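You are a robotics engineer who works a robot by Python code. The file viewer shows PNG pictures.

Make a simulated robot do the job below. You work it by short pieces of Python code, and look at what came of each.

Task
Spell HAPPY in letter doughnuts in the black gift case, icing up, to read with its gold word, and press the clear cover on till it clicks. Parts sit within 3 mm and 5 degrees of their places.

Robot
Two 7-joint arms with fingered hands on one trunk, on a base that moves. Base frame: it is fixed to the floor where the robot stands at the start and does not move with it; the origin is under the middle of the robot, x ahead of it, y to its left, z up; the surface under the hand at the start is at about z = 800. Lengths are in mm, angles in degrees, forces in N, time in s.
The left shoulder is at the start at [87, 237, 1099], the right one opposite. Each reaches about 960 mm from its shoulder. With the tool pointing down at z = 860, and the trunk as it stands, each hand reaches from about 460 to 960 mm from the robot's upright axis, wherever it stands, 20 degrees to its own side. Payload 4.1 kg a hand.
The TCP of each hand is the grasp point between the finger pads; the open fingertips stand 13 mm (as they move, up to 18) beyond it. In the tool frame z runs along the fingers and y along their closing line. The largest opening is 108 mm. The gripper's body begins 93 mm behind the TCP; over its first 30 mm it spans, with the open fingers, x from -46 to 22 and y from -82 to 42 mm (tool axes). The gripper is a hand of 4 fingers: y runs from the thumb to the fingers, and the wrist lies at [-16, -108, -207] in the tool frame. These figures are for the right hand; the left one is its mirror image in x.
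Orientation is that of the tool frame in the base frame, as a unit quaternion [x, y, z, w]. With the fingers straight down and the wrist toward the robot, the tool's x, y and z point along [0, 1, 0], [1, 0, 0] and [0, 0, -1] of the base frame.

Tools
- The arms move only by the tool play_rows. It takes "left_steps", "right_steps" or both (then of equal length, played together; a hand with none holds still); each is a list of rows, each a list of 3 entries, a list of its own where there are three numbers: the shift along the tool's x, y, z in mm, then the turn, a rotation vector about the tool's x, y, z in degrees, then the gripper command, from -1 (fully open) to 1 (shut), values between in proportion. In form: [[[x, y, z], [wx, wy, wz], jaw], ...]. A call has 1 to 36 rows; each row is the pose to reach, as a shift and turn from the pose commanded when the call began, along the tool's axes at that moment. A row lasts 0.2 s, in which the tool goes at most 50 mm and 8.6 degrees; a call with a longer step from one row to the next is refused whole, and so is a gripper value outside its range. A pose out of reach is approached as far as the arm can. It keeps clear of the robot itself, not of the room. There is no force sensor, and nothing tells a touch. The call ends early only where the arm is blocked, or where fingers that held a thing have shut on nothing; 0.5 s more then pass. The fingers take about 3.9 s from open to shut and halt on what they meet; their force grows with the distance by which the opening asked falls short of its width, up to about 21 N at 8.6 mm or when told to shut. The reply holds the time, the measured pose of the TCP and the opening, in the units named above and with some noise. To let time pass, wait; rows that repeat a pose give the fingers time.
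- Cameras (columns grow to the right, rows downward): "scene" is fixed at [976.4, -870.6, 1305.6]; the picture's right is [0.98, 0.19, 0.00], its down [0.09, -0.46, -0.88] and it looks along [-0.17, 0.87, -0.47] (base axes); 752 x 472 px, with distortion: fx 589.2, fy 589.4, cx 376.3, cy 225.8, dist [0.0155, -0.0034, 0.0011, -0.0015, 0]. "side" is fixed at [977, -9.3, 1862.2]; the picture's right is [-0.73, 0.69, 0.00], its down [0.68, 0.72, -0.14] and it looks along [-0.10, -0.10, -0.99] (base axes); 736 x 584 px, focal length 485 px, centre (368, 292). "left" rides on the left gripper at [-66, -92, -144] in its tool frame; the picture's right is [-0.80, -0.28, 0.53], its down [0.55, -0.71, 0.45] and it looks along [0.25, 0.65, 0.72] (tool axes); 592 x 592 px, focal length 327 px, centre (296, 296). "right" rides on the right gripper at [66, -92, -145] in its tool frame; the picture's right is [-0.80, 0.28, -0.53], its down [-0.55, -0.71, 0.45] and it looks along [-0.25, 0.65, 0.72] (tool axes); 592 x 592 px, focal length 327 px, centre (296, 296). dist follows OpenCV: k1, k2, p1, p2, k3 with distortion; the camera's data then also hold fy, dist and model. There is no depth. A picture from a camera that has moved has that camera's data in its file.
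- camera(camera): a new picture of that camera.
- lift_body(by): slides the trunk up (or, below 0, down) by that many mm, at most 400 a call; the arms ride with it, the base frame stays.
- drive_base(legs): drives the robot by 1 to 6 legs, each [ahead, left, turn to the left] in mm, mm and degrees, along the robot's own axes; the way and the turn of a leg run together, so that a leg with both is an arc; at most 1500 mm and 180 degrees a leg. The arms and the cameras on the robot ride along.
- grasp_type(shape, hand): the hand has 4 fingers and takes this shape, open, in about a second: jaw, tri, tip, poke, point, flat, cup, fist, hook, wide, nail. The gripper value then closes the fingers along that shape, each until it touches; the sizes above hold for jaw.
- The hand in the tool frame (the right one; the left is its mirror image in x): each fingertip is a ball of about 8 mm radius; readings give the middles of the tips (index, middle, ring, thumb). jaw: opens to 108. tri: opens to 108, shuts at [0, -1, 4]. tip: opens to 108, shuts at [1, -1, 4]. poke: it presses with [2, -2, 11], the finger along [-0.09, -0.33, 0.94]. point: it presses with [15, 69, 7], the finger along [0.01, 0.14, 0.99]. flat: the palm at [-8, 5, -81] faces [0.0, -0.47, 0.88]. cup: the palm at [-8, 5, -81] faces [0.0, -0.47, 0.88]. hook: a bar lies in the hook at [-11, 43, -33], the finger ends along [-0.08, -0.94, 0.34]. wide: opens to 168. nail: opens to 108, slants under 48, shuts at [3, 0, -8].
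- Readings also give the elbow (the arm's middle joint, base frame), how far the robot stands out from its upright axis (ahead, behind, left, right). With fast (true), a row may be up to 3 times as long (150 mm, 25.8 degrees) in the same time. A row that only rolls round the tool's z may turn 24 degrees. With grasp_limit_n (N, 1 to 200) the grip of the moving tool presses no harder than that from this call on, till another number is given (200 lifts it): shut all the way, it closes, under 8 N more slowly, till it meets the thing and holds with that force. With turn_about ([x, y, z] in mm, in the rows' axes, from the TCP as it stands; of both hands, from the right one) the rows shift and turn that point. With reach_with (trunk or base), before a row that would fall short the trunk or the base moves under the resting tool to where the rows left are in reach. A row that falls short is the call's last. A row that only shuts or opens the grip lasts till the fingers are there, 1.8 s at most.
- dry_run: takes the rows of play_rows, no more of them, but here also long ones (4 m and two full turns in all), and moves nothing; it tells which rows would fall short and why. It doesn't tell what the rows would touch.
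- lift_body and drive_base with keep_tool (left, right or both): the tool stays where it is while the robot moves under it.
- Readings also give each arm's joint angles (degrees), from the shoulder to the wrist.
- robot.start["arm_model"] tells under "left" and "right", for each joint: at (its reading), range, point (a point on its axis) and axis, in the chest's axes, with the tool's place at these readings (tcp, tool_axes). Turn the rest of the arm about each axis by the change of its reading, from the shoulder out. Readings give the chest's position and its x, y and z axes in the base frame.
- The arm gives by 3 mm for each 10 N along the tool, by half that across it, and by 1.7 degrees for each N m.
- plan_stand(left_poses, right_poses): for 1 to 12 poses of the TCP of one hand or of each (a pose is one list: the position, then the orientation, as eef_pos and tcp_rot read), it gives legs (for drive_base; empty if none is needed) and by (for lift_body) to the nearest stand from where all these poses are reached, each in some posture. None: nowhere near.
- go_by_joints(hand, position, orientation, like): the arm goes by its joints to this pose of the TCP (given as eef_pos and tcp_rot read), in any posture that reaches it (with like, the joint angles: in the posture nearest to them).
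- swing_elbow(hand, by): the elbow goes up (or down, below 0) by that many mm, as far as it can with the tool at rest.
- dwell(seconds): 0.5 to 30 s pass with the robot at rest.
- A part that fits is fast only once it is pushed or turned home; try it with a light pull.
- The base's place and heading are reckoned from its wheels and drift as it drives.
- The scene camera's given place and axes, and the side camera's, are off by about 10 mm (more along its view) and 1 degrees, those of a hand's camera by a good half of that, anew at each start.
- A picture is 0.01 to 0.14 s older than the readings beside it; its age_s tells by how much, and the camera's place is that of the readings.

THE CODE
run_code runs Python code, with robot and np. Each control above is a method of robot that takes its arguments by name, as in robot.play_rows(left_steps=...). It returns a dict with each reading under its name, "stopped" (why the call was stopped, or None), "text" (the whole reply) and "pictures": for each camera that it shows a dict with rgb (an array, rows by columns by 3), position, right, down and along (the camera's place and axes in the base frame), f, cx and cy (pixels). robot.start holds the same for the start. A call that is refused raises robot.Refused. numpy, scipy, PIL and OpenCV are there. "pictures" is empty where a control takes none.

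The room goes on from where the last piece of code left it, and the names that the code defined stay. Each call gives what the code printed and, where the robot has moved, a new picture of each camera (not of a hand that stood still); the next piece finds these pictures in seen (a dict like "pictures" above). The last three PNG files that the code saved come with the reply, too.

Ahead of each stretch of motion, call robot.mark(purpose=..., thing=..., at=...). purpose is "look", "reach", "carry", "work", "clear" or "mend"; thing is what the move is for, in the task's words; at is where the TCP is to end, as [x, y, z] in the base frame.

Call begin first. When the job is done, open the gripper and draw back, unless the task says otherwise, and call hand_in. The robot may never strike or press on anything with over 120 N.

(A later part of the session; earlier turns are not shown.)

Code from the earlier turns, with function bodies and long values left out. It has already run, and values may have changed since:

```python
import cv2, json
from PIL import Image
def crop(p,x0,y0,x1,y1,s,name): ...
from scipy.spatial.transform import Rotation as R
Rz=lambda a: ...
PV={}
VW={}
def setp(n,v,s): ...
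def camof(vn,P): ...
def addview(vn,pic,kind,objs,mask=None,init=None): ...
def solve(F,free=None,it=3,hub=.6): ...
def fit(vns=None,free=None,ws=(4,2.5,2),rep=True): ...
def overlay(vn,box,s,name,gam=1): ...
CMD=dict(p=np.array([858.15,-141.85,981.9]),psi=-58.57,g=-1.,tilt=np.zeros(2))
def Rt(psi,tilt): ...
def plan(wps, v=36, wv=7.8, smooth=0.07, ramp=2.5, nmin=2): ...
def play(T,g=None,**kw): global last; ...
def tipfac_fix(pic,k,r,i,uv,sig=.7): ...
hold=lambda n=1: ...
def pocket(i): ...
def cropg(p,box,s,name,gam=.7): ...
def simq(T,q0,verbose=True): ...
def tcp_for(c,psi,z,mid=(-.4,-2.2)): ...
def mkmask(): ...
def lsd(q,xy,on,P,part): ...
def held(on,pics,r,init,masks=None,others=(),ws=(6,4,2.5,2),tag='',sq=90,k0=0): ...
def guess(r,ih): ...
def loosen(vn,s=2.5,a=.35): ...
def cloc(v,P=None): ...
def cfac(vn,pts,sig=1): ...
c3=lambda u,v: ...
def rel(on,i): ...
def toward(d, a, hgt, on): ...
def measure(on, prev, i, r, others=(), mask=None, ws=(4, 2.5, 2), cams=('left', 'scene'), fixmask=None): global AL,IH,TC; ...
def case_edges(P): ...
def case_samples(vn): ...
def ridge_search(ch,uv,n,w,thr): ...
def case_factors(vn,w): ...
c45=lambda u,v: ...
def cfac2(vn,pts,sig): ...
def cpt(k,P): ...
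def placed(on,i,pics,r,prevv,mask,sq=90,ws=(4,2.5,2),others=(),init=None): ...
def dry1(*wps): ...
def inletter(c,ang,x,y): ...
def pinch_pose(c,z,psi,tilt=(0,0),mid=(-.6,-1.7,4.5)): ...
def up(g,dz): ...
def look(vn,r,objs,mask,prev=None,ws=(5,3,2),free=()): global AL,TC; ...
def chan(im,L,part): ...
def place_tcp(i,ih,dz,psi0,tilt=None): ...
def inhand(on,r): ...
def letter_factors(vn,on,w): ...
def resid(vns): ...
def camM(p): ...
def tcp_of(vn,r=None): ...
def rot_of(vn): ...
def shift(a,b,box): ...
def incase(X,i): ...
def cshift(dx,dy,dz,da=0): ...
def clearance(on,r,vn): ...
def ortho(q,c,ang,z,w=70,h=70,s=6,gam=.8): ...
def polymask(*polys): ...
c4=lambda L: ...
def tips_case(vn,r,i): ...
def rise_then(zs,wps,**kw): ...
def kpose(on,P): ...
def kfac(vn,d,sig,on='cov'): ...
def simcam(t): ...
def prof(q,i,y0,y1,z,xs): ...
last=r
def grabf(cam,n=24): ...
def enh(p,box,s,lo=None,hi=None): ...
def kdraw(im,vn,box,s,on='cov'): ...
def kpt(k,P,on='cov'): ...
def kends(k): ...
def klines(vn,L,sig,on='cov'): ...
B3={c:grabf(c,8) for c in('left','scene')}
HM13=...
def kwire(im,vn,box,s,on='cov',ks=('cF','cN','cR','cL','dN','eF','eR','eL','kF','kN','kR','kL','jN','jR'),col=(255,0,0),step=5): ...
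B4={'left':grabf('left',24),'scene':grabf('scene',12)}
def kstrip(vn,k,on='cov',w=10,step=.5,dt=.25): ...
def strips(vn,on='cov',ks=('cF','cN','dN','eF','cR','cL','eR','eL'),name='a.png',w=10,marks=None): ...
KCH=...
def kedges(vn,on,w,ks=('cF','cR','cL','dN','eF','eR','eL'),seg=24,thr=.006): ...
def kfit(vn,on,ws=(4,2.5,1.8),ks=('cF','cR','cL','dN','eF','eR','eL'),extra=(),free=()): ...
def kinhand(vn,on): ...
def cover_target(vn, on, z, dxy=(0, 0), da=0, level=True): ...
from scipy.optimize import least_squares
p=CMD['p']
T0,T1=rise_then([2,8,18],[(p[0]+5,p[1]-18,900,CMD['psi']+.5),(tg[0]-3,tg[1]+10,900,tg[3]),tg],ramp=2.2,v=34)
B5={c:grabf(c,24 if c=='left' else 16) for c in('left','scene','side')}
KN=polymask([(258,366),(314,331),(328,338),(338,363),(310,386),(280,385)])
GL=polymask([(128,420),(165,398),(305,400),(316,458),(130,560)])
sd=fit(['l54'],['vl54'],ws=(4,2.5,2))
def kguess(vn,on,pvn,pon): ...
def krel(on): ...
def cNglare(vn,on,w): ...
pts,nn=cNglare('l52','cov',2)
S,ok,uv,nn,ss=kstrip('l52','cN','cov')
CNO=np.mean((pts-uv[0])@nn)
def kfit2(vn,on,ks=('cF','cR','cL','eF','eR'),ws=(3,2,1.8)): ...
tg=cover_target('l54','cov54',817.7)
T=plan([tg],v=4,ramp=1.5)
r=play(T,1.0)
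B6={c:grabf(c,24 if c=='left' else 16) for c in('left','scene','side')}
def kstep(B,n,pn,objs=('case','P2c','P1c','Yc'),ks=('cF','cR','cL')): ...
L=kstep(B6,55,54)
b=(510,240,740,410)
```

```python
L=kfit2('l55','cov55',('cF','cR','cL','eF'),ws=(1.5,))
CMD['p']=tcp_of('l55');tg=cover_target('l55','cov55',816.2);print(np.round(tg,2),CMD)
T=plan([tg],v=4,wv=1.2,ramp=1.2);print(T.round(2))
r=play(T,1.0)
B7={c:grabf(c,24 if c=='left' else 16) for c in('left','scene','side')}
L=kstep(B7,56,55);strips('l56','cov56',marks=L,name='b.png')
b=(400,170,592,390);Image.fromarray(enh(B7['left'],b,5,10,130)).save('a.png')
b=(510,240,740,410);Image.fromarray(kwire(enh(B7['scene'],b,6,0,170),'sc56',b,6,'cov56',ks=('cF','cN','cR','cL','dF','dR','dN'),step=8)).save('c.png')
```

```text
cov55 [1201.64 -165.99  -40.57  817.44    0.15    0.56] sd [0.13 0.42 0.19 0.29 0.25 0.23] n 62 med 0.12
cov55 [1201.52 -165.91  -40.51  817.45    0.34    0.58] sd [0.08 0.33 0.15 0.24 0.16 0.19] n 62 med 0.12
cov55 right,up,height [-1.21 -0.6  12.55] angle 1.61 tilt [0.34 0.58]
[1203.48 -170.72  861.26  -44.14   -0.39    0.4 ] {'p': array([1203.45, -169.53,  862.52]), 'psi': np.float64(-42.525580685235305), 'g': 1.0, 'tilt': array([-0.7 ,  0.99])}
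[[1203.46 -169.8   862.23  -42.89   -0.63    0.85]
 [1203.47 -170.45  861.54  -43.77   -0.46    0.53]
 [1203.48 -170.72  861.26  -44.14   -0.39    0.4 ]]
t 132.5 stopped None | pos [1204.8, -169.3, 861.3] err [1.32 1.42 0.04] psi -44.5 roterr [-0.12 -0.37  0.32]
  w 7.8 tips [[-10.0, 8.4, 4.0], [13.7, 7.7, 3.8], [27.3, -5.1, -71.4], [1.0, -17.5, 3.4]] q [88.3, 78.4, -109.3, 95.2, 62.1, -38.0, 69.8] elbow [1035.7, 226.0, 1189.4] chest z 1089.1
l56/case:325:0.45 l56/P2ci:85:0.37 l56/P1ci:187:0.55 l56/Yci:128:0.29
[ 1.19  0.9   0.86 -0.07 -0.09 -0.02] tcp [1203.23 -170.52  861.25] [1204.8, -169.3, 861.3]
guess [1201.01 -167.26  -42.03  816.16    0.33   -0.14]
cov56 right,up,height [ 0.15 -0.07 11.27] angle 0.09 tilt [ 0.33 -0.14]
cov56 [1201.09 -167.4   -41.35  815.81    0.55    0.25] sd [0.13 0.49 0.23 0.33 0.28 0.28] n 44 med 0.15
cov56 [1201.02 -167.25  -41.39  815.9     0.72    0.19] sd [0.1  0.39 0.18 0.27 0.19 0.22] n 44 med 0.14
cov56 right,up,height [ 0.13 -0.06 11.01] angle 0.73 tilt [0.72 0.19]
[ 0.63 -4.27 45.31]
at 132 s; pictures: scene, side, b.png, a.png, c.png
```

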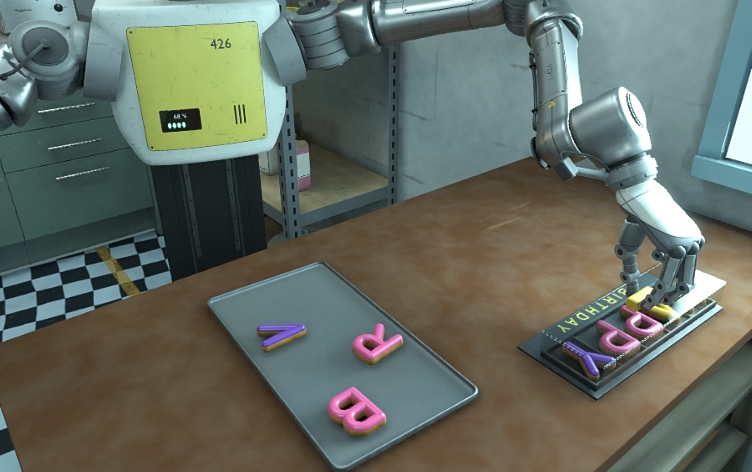

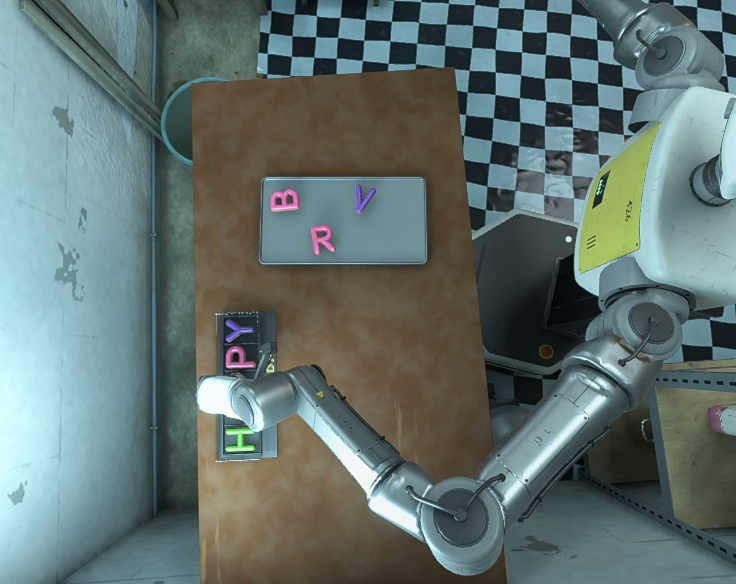

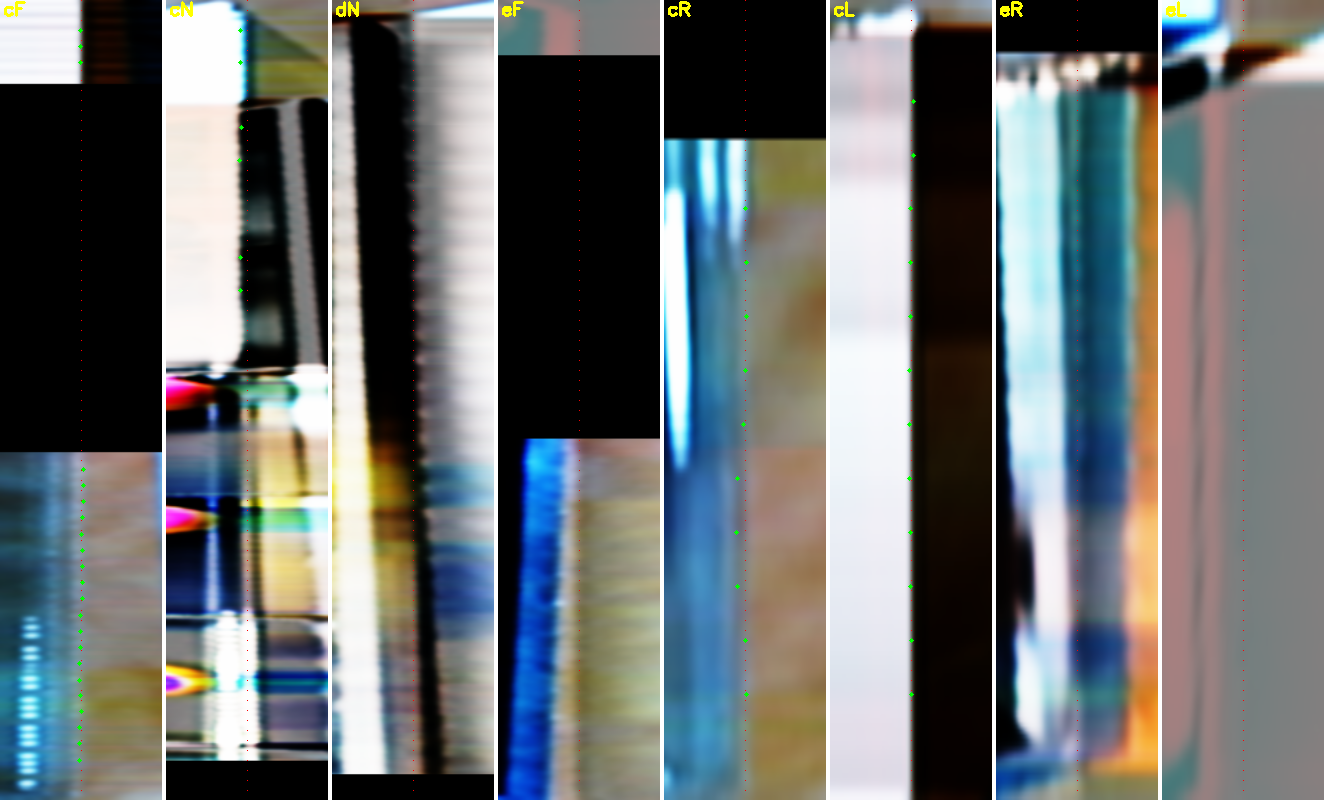

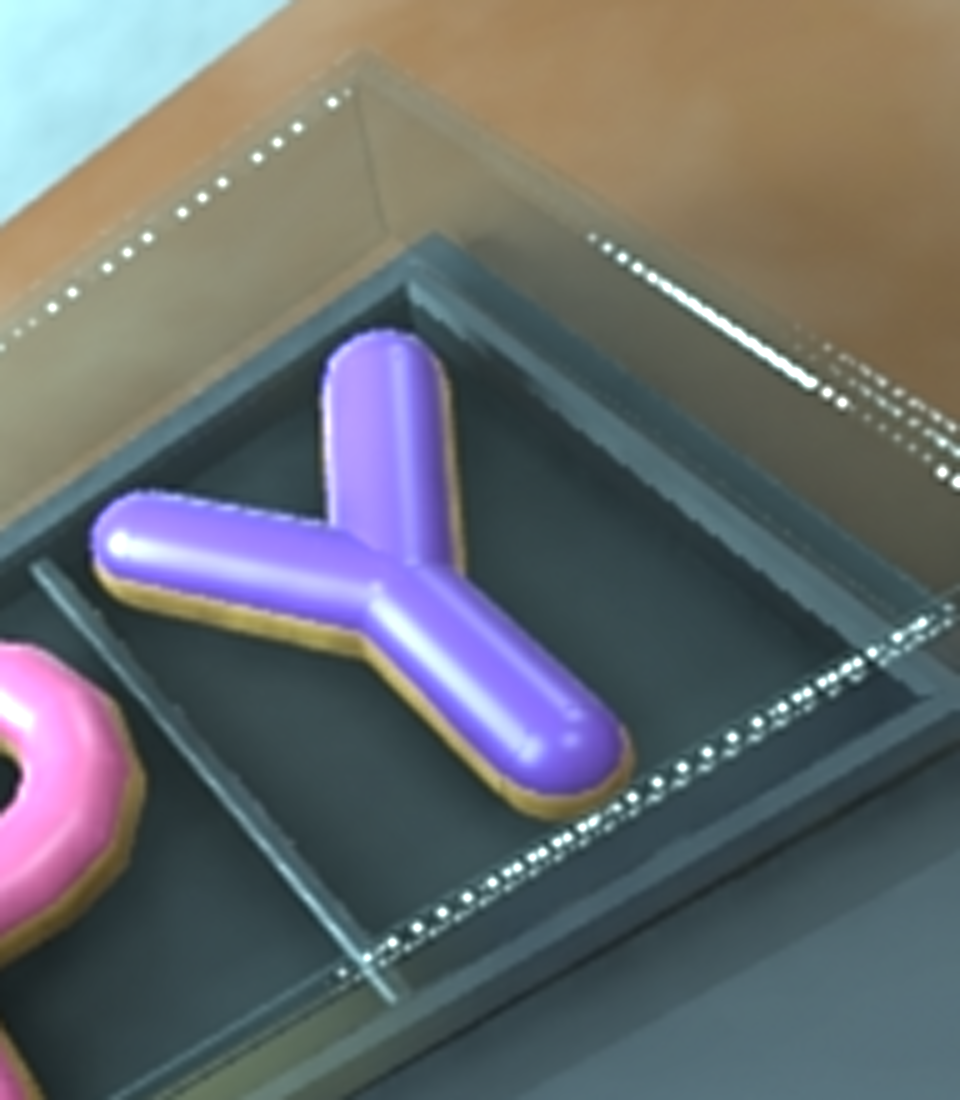

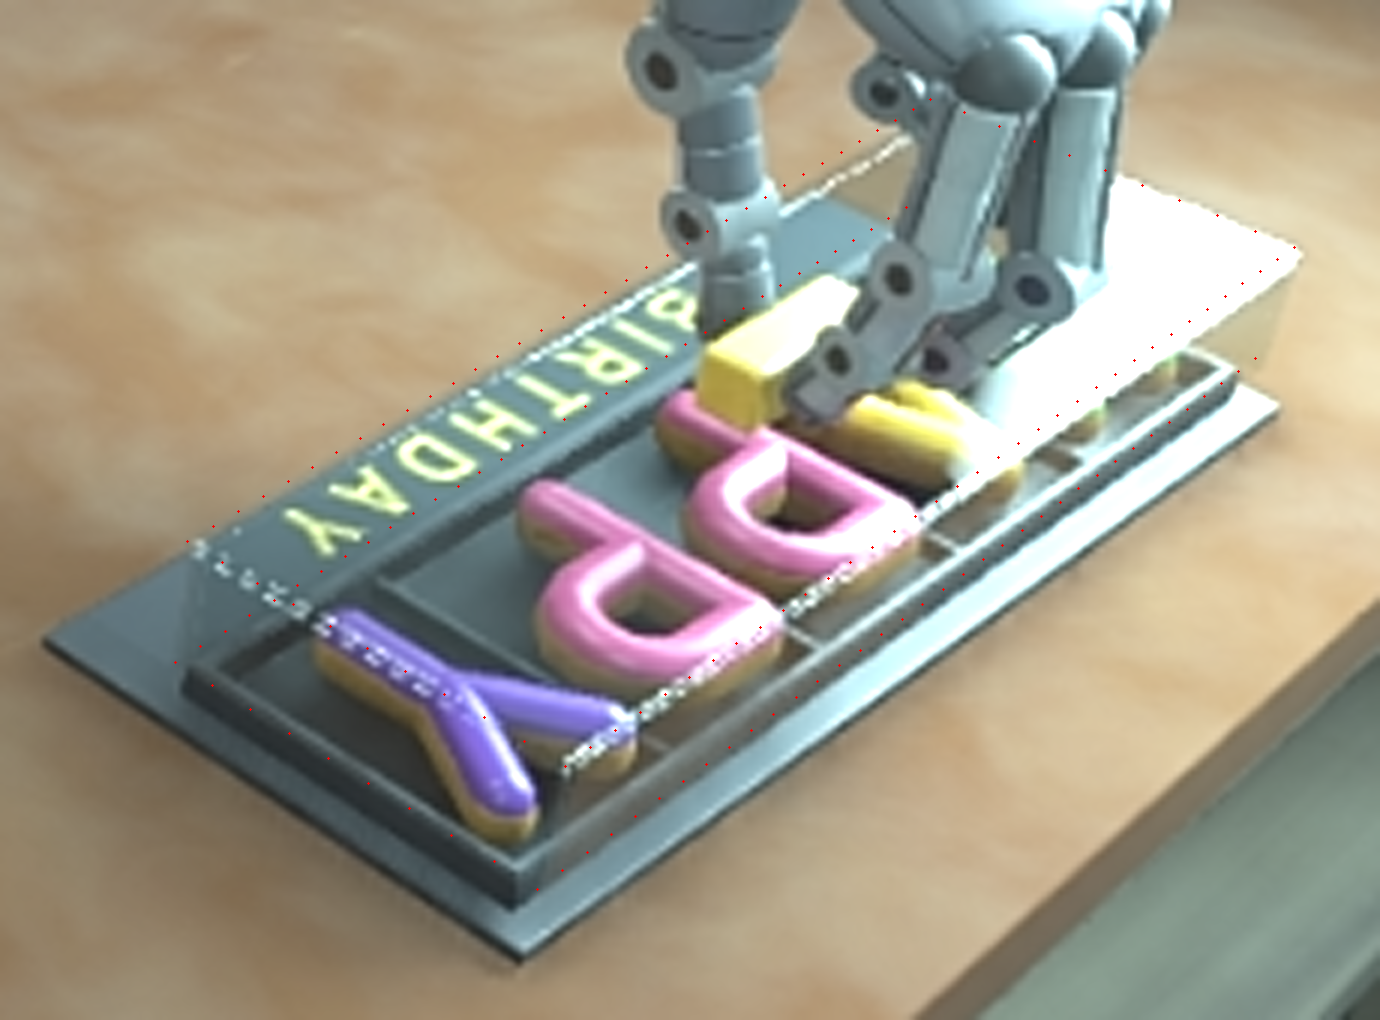

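```python
q=camof('si56',PV);q0=camof('si51',PV)
def orth2(q,z): 
    return ortho(q,pocket(2),PV['case'][2],z,165,60,4,gam=.9)
im=orth2(q,847.6)
for k in('NR','FR','FL','NL'):
    v=incase(kpt('c'+k,PV,'cov56'),2);cv2.circle(im,(int((v[0]+165)*4),int((60-v[1])*4)),3,(0,255,0),-1)
Image.fromarray(np.vstack([im,orth2(q,814.7)])).save('a.png')
strips('si56','cov56',ks=('cF','cN','cR','cL'),name='b.png',w=4)
q=camof('l56',PV);Image.fromarray(np.vstack([ortho(q,pocket(2),PV['case'][2],z,165,60,4,gam=.6) for z in(847.6,815)])).save('c.png')
```

```text
at 132 s; pictures: a.png, b.png, c.png
```

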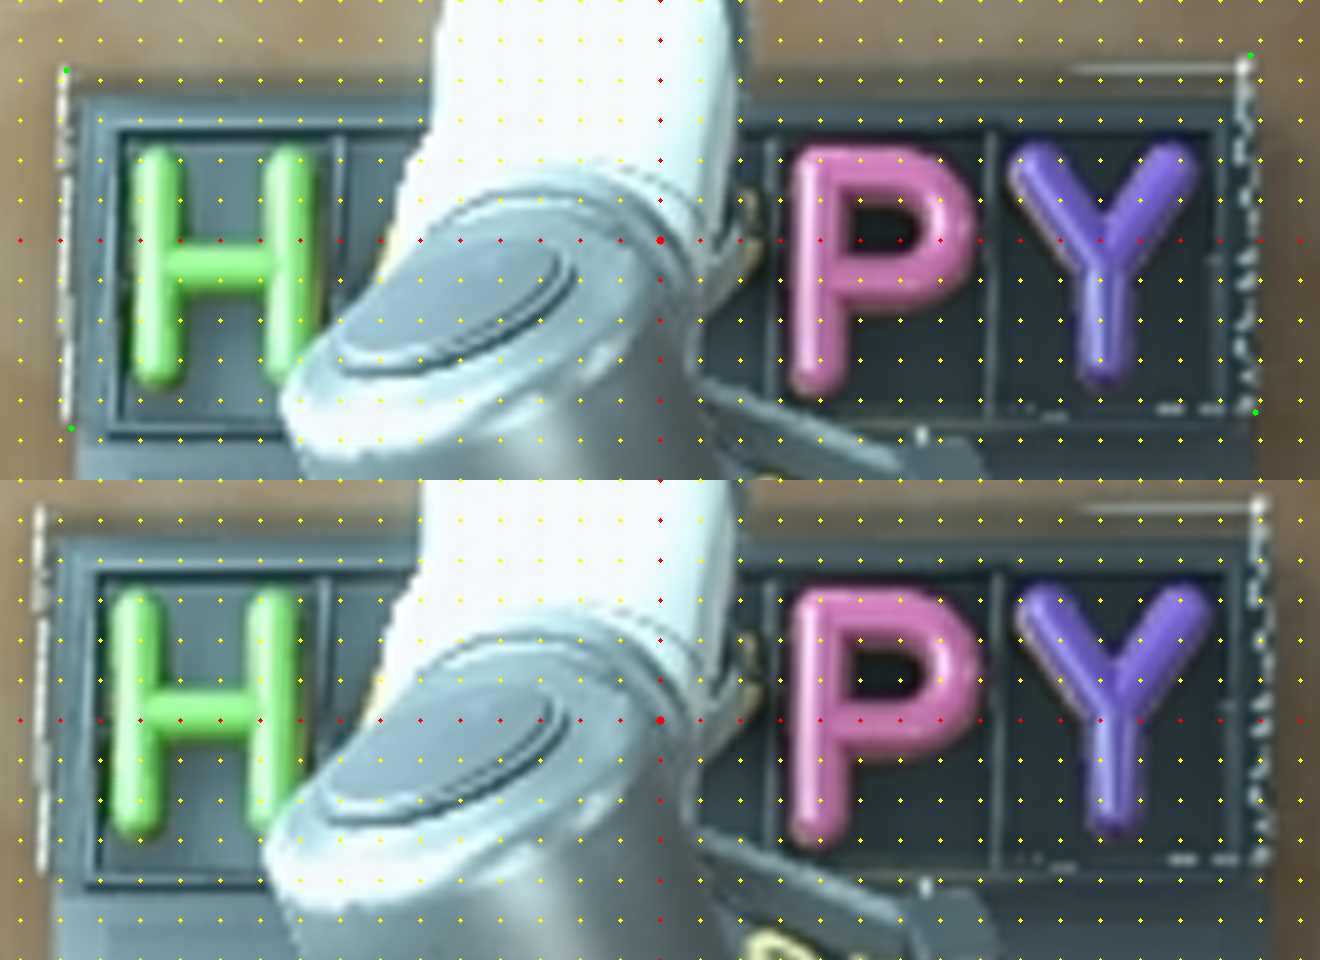

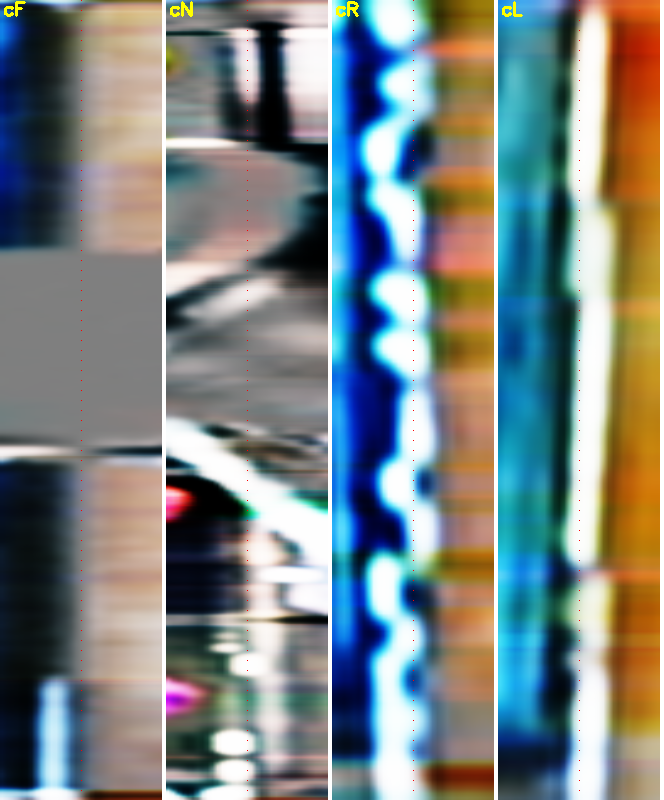

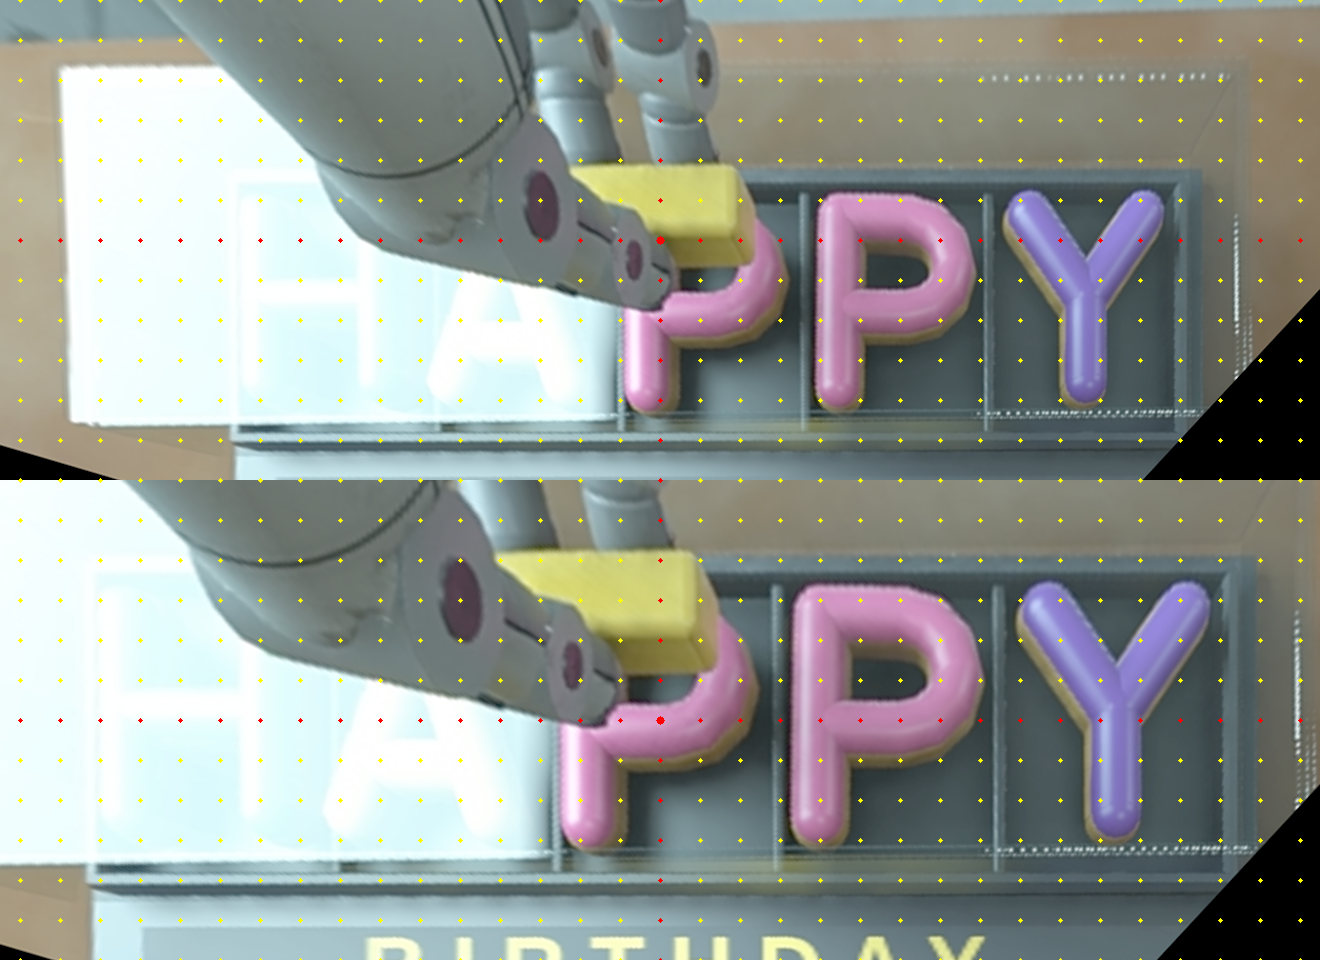

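```python
PV['cov56'][4]=.55
CMD['p']=tcp_of('l56');tg=np.array(cover_target('l56','cov56',815.7,da=-.08));print(np.round(tg,2),CMD)
h=hold(1)[0];T=np.array([h+(tg-h)*.6,tg,tg-[0,0,1.5,0,0,0],tg-[0,0,3.5,0,0,0],tg-[0,0,4.7,0,0,0]])
r=play(T,1.0)
B8={c:grabf(c,24 if c=='left' else 16) for c in('left','scene','side')}
L=kstep(B8,57,56);strips('l57','cov57',marks=L,name='b.png')
b=(400,170,592,390);Image.fromarray(enh(B8['left'],b,5,10,130)).save('a.png')
b=(510,240,740,410);Image.fromarray(kwire(enh(B8['scene'],b,6,0,170),'sc57',b,6,'cov57',ks=('cF','cN','cR','cL','dF','dR','dN'),step=8)).save('c.png')
```

```text
[1203.73 -170.69  861.01  -44.95    0.15    0.18] {'p': array([1203.23, -170.52,  861.25]), 'psi': np.float64(-44.139597640795905), 'g': 1.0, 'tilt': array([-0.39,  0.4 ])}
t 134.0 stopped None | pos [1205.9, -169.5, 860.6] err [2.17 1.19 4.29] psi -45.0 roterr [-0.15 -0.18  0.02]
  w 7.0 tips [[-8.6, 8.5, 3.2], [7.9, 7.8, 3.7], [27.3, -5.1, -71.4], [1.0, -17.5, 3.4]] q [88.3, 78.1, -109.3, 94.3, 63.9, -37.6, 67.8] elbow [1035.2, 226.2, 1188.6] chest z 1089.1
l57/case:312:0.44 l57/P2ci:84:0.42 l57/P1ci:186:0.58 l57/Yci:129:0.29
[ 1.54 -0.65  0.26  0.   -0.07  0.01] tcp [1203.99 -170.33  860.55] [1205.9, -169.5, 860.6]
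guess [1201.48 -166.78  -41.9   815.25    0.01    0.14]
cov57 right,up,height [-0.53 -0.04 10.35] angle 0.22 tilt [0.01 0.14]
cov57 [1201.   -168.24  -42.98  814.88   -0.35    1.05] sd [0.14 0.52 0.24 0.33 0.28 0.29] n 42 med 0.12
cov57 [1200.98 -167.77  -43.15  815.17   -0.11    0.81] sd [0.11 0.46 0.21 0.3  0.21 0.26] n 42 med 0.12
cov57 right,up,height [ 0.53  0.25 10.27] angle -1.03 tilt [-0.11  0.81]
[-0.42 -3.92 45.39]
at 134 s; pictures: scene, side, b.png, a.png, c.png
```

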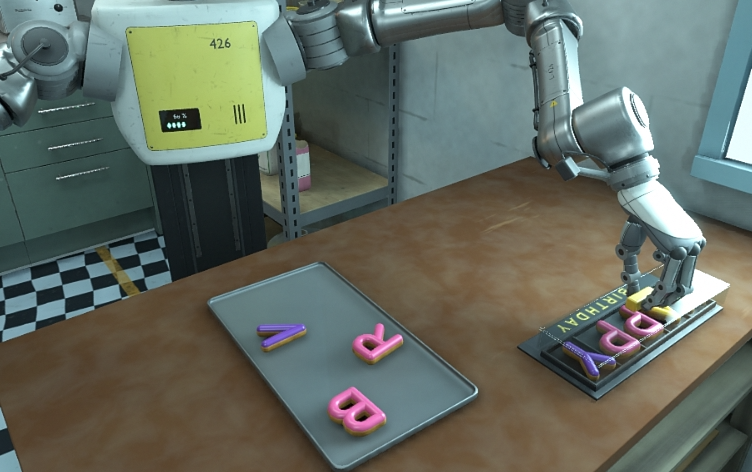

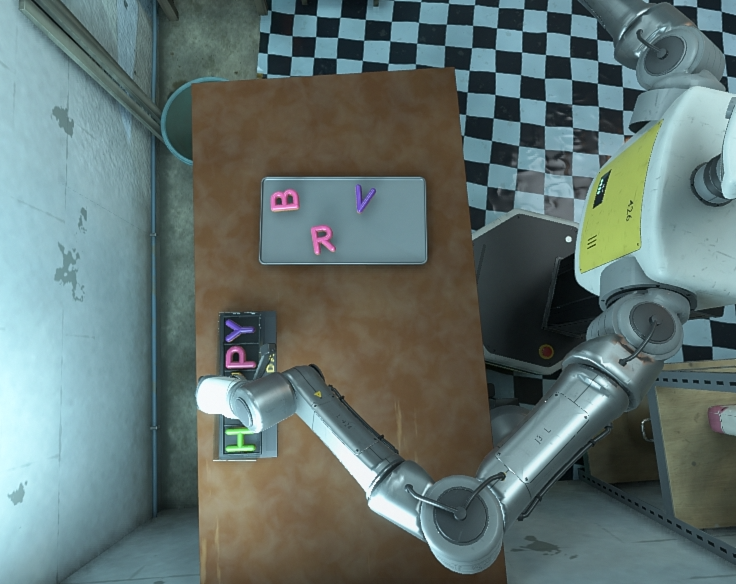

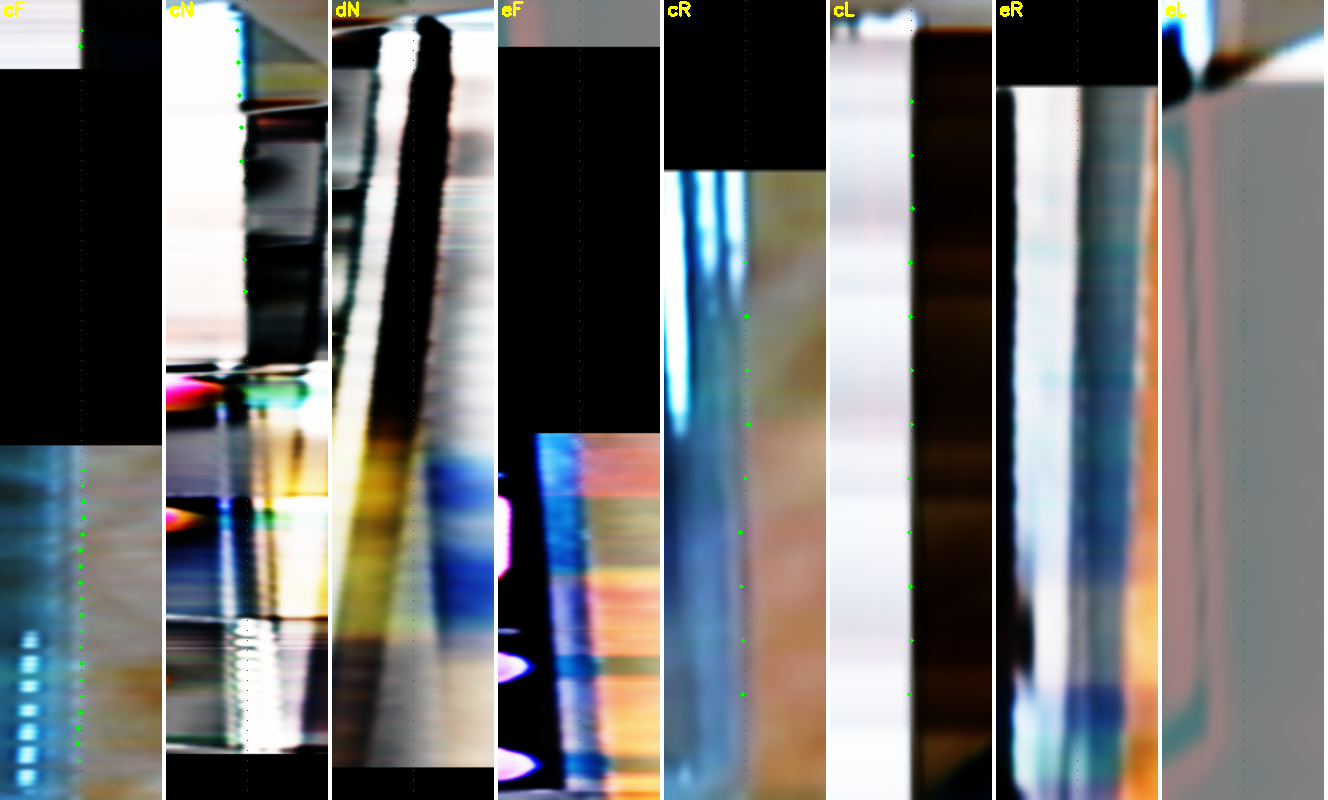

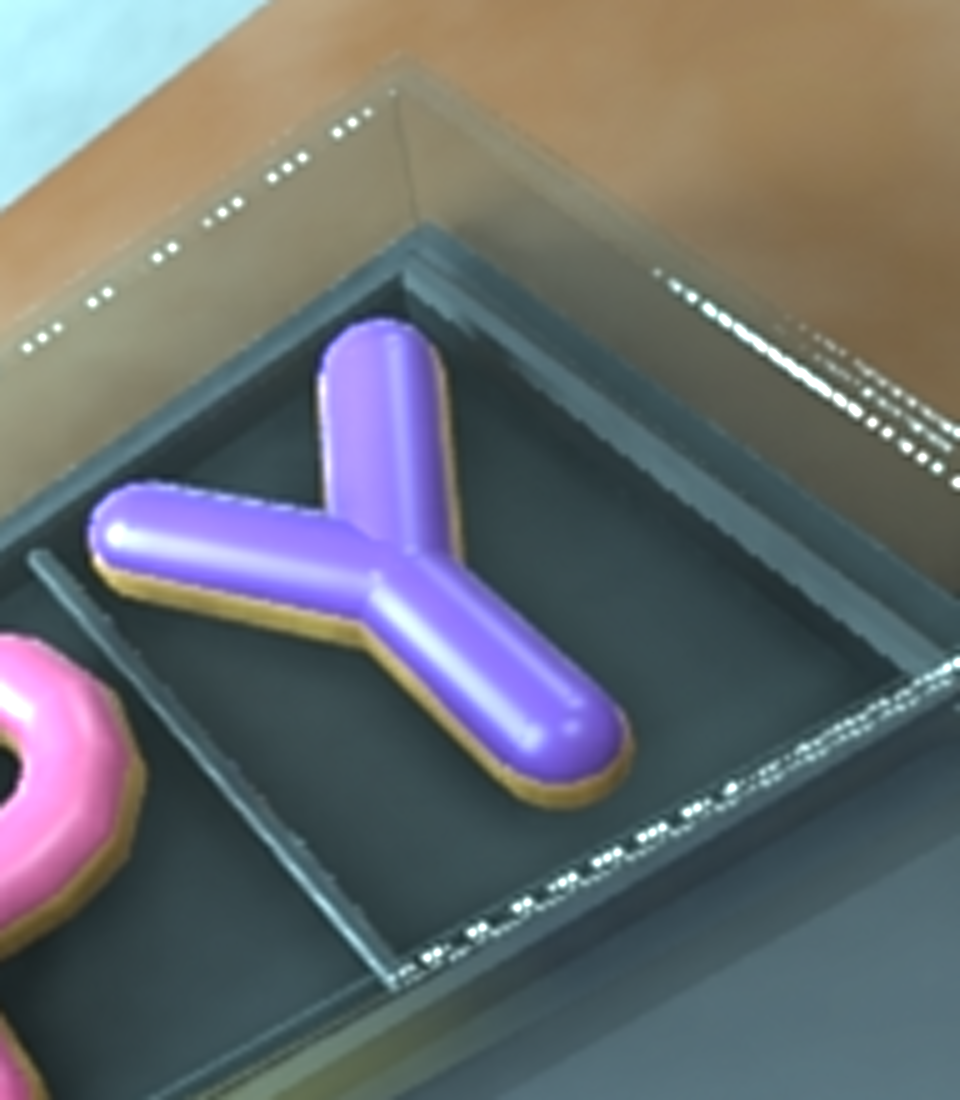

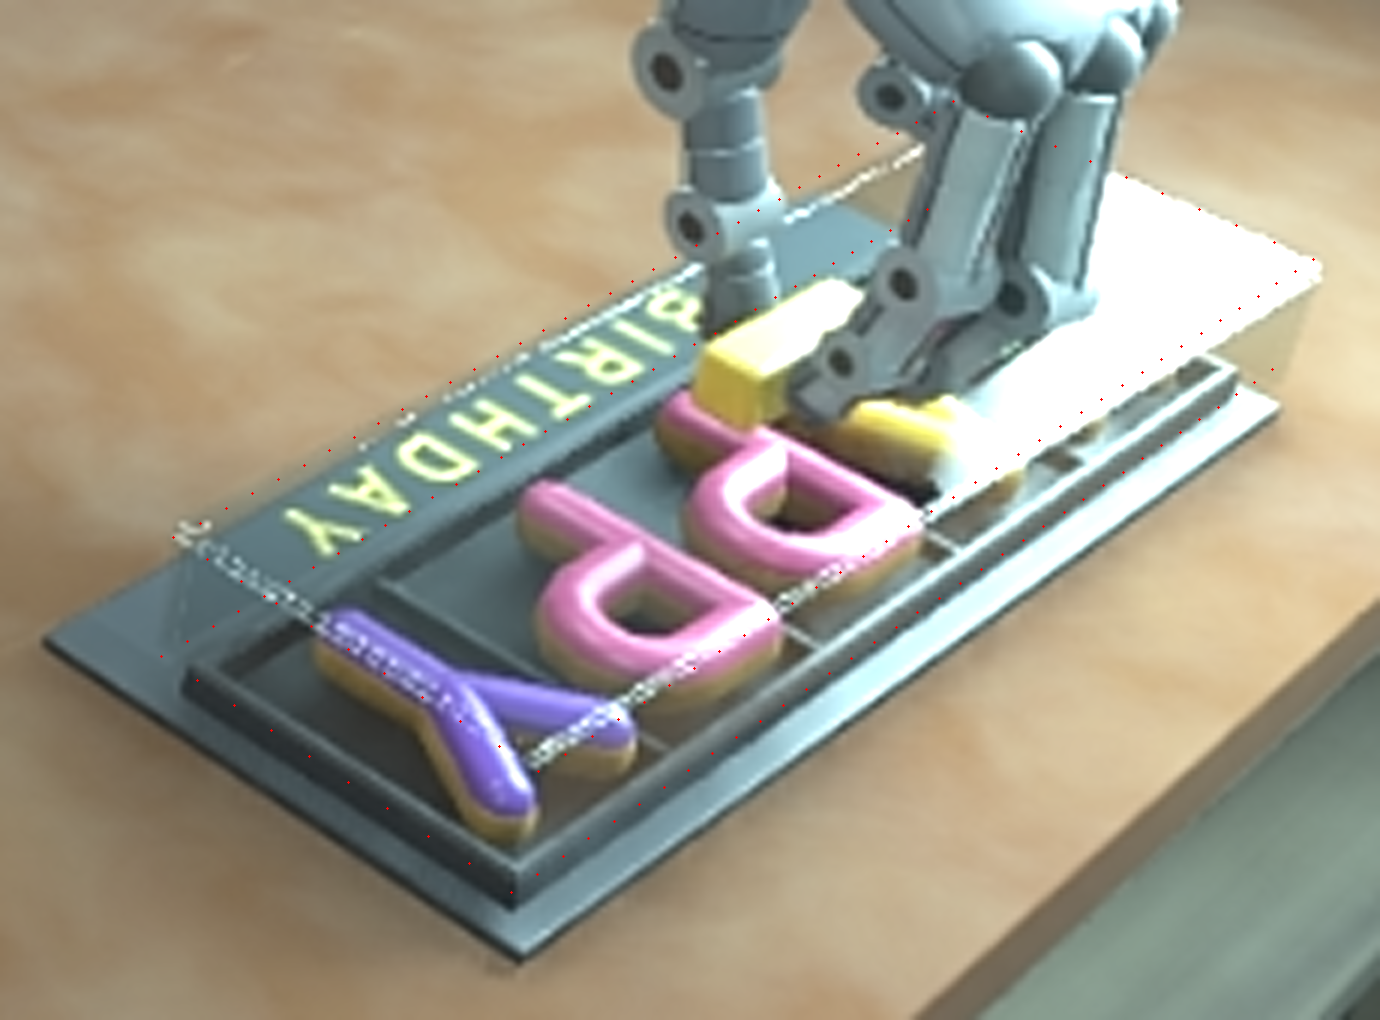

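```python
setp('cov57',[1201,-168,-43.6,814.9,0,0],[2,2,1.5,.5,.4,.15])
L=kfit2('l57','cov57',('cF','cR','cL'),ws=(3,2,1.8));strips('l57','cov57',marks=L,name='b.png')
b=(510,240,740,410);Image.fromarray(kwire(enh(B8['scene'],b,6,0,170),'sc57',b,6,'cov57',ks=('cF','cN','cR','cL','dF','dR','dN'),step=8)).save('c.png')
Image.fromarray(np.hstack([enh(B['left'],(215,265,345,425),2.5,0,170) for B in(B4,B5,B6,B7,B8)])).save('a.png')
for i in range(3):
    x=robot.camera(camera='left');print({k:x[k] for k in x if k in('t','left_fingertips','left_grip_width','left_eef_pos')},x['pictures']['left'].get('age_s'))
```

```text
cov57 [1201.09 -166.86  -43.66  815.83   -0.03    0.21] sd [0.14 0.26 0.13 0.18 0.24 0.13] n 42 med 0.14
cov57 [1201.05 -166.79  -43.63  815.85    0.06    0.2 ] sd [0.1  0.23 0.11 0.17 0.19 0.12] n 42 med 0.12
cov57 right,up,height [-0.23 -0.35 10.95] angle -1.51 tilt [0.06 0.2 ]
{} 0.036
{} 0.036
{} 0.036
at 134 s; pictures: b.png, c.png, a.png
```

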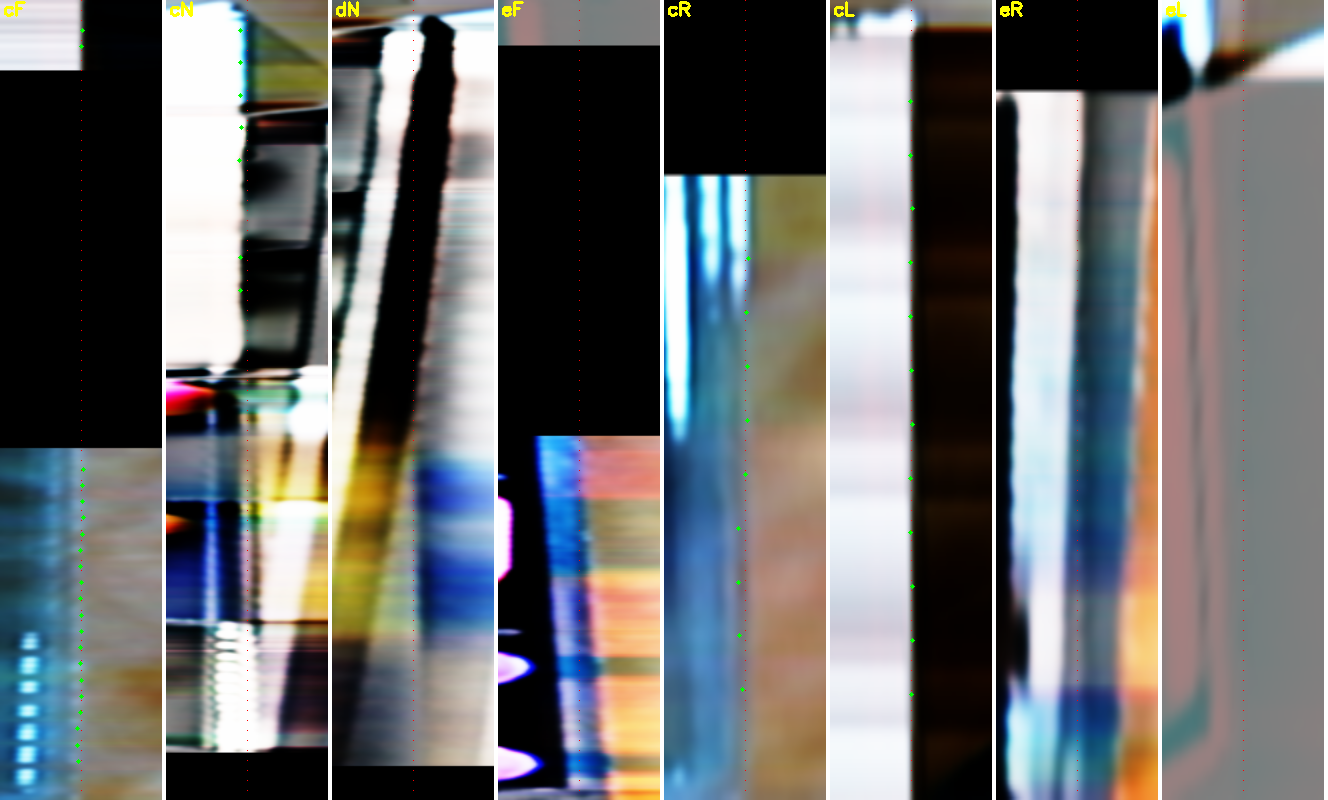

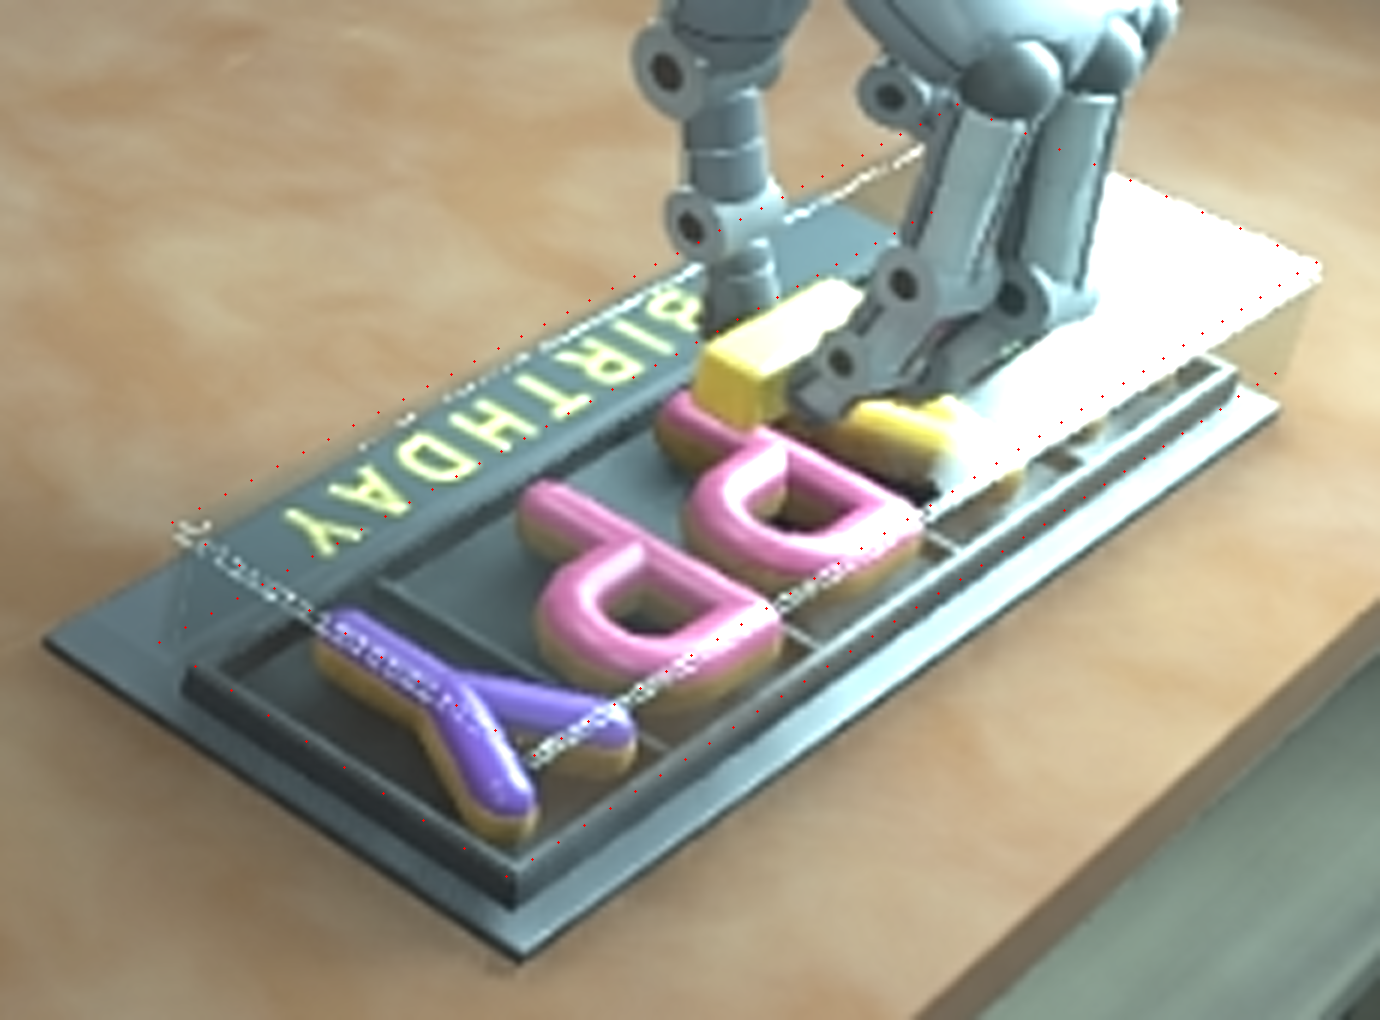

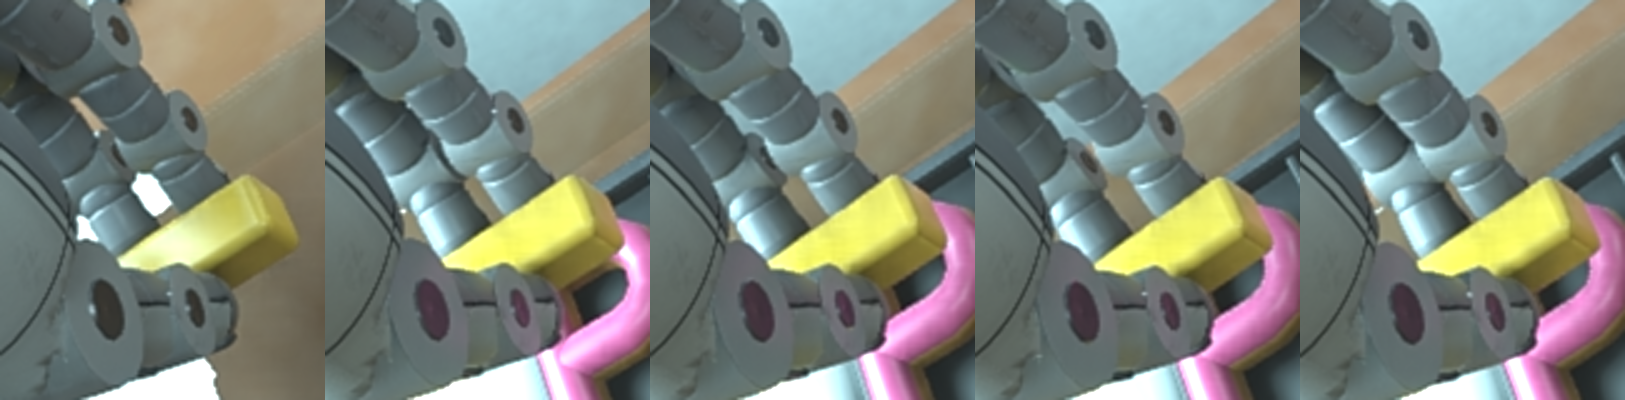

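```python
robot.mark(purpose='mend',thing='clear cover',at=[1203.4,-170.3,862.4])
T=plan([(1203.2,-170.2,862.4,-43.5)],v=2.2,wv=.6,ramp=1.2);print(T.round(2))
r=play(T,1.0,grasp_limit_n=6)
print(r['text'][:300])
B9={c:grabf(c,24 if c=='left' else 16) for c in('left','scene','side')}
def kfit2(vn,on,ks=('cF','cR','cL'),ws=(6,4,2.5,1.8)):
    for w in ws:
        pts,nn=cNglare(vn,on,w);L=kedges(vn,on,w,ks)
        sd=solve([klines(vn,L,.5,on)]+([klines(vn,{'cN':pts-CNO*nn},.5,on)] if len(pts) else []),[on],it=6,hub=w/1.2)
    rs=klines(vn,L,1,on)[0](PV);print('n',len(rs),'med',np.median(np.abs(rs)).round(2),'sd',sd[on]);L['cN']=pts;krel(on);return L
L=kstep(B9,58,57);strips('l58','cov58',marks=L,name='b.png')
b=(400,170,592,390);Image.fromarray(enh(B9['left'],b,4,10,130)).save('a.png')
Image.fromarray(np.hstack([enh(B['left'],(215,265,345,425),2.5,0,170) for B in(B3,B7,B8,B9)])).save('c.png')
```

```text
[[1203.65 -170.62  857.2   -44.74    0.15    0.18]
 [1203.47 -170.44  859.35  -44.23    0.15    0.18]
 [1203.28 -170.27  861.5   -43.71    0.15    0.18]
 [1203.2  -170.2   862.4   -43.5     0.15    0.18]]
t 135.3 stopped None | pos [1205.4, -169.5, 863.4] err [2.2 0.7 1. ] psi -43.7 roterr [ 0.06 -0.09  0.24]
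  w 8.7 tips [[-8.3, 8.9, 4.7], [9.1, 8.9, 4.1], [27.3, -5.1, -71.4], [1.4, -18.5, 4.5]] q [88.6, 78.3, -109.1, 94.8, 63.7, -39.0, 69.0] elbow [1032.9, 225.2, 1188.6] chest z 1090.2
t: 135.3
left_eef_pos: [1205.4, -169.5, 863.4]
left_tcp_rot: [0.92, 0.393, 0.0, -0.002]
left_grip_width: 8.7
left_shape: tri
left_fingertips: [[-8.3, 8.9, 4.7], [9.1, 8.9, 4.1], [27.3, -5.1, -71.4], [1.4, -18.5, 4.5]]
left_joint angles: [88.6, 78.3, -109.1, 94.8, 63.7, -39.0, 69.0]
left_elbow: [1032
l58/case:312:0.43 l58/P2ci:90:0.39 l58/P1ci:190:0.60 l58/Yci:132:0.28
[ 0.87 -0.11  0.07  0.03 -0.09 -0.01] tcp [1203.84 -169.94  862.9 ] [1205.4, -169.5, 863.4]
guess [1200.75 -166.37  -42.46  818.21   -0.1     0.24]
cov58 right,up,height [-0.35 -0.86 13.31] angle -0.34 tilt [-0.1   0.24]
n 41 med 0.15 sd [0.11 0.44 0.19 0.3  0.22 0.25]
cov58 right,up,height [ 0.54  0.4  11.82] angle -0.81 tilt [0.22 0.23]
[-0.54 -3.28 46.19]
at 135 s; pictures: scene, side, b.png, a.png, c.png
```

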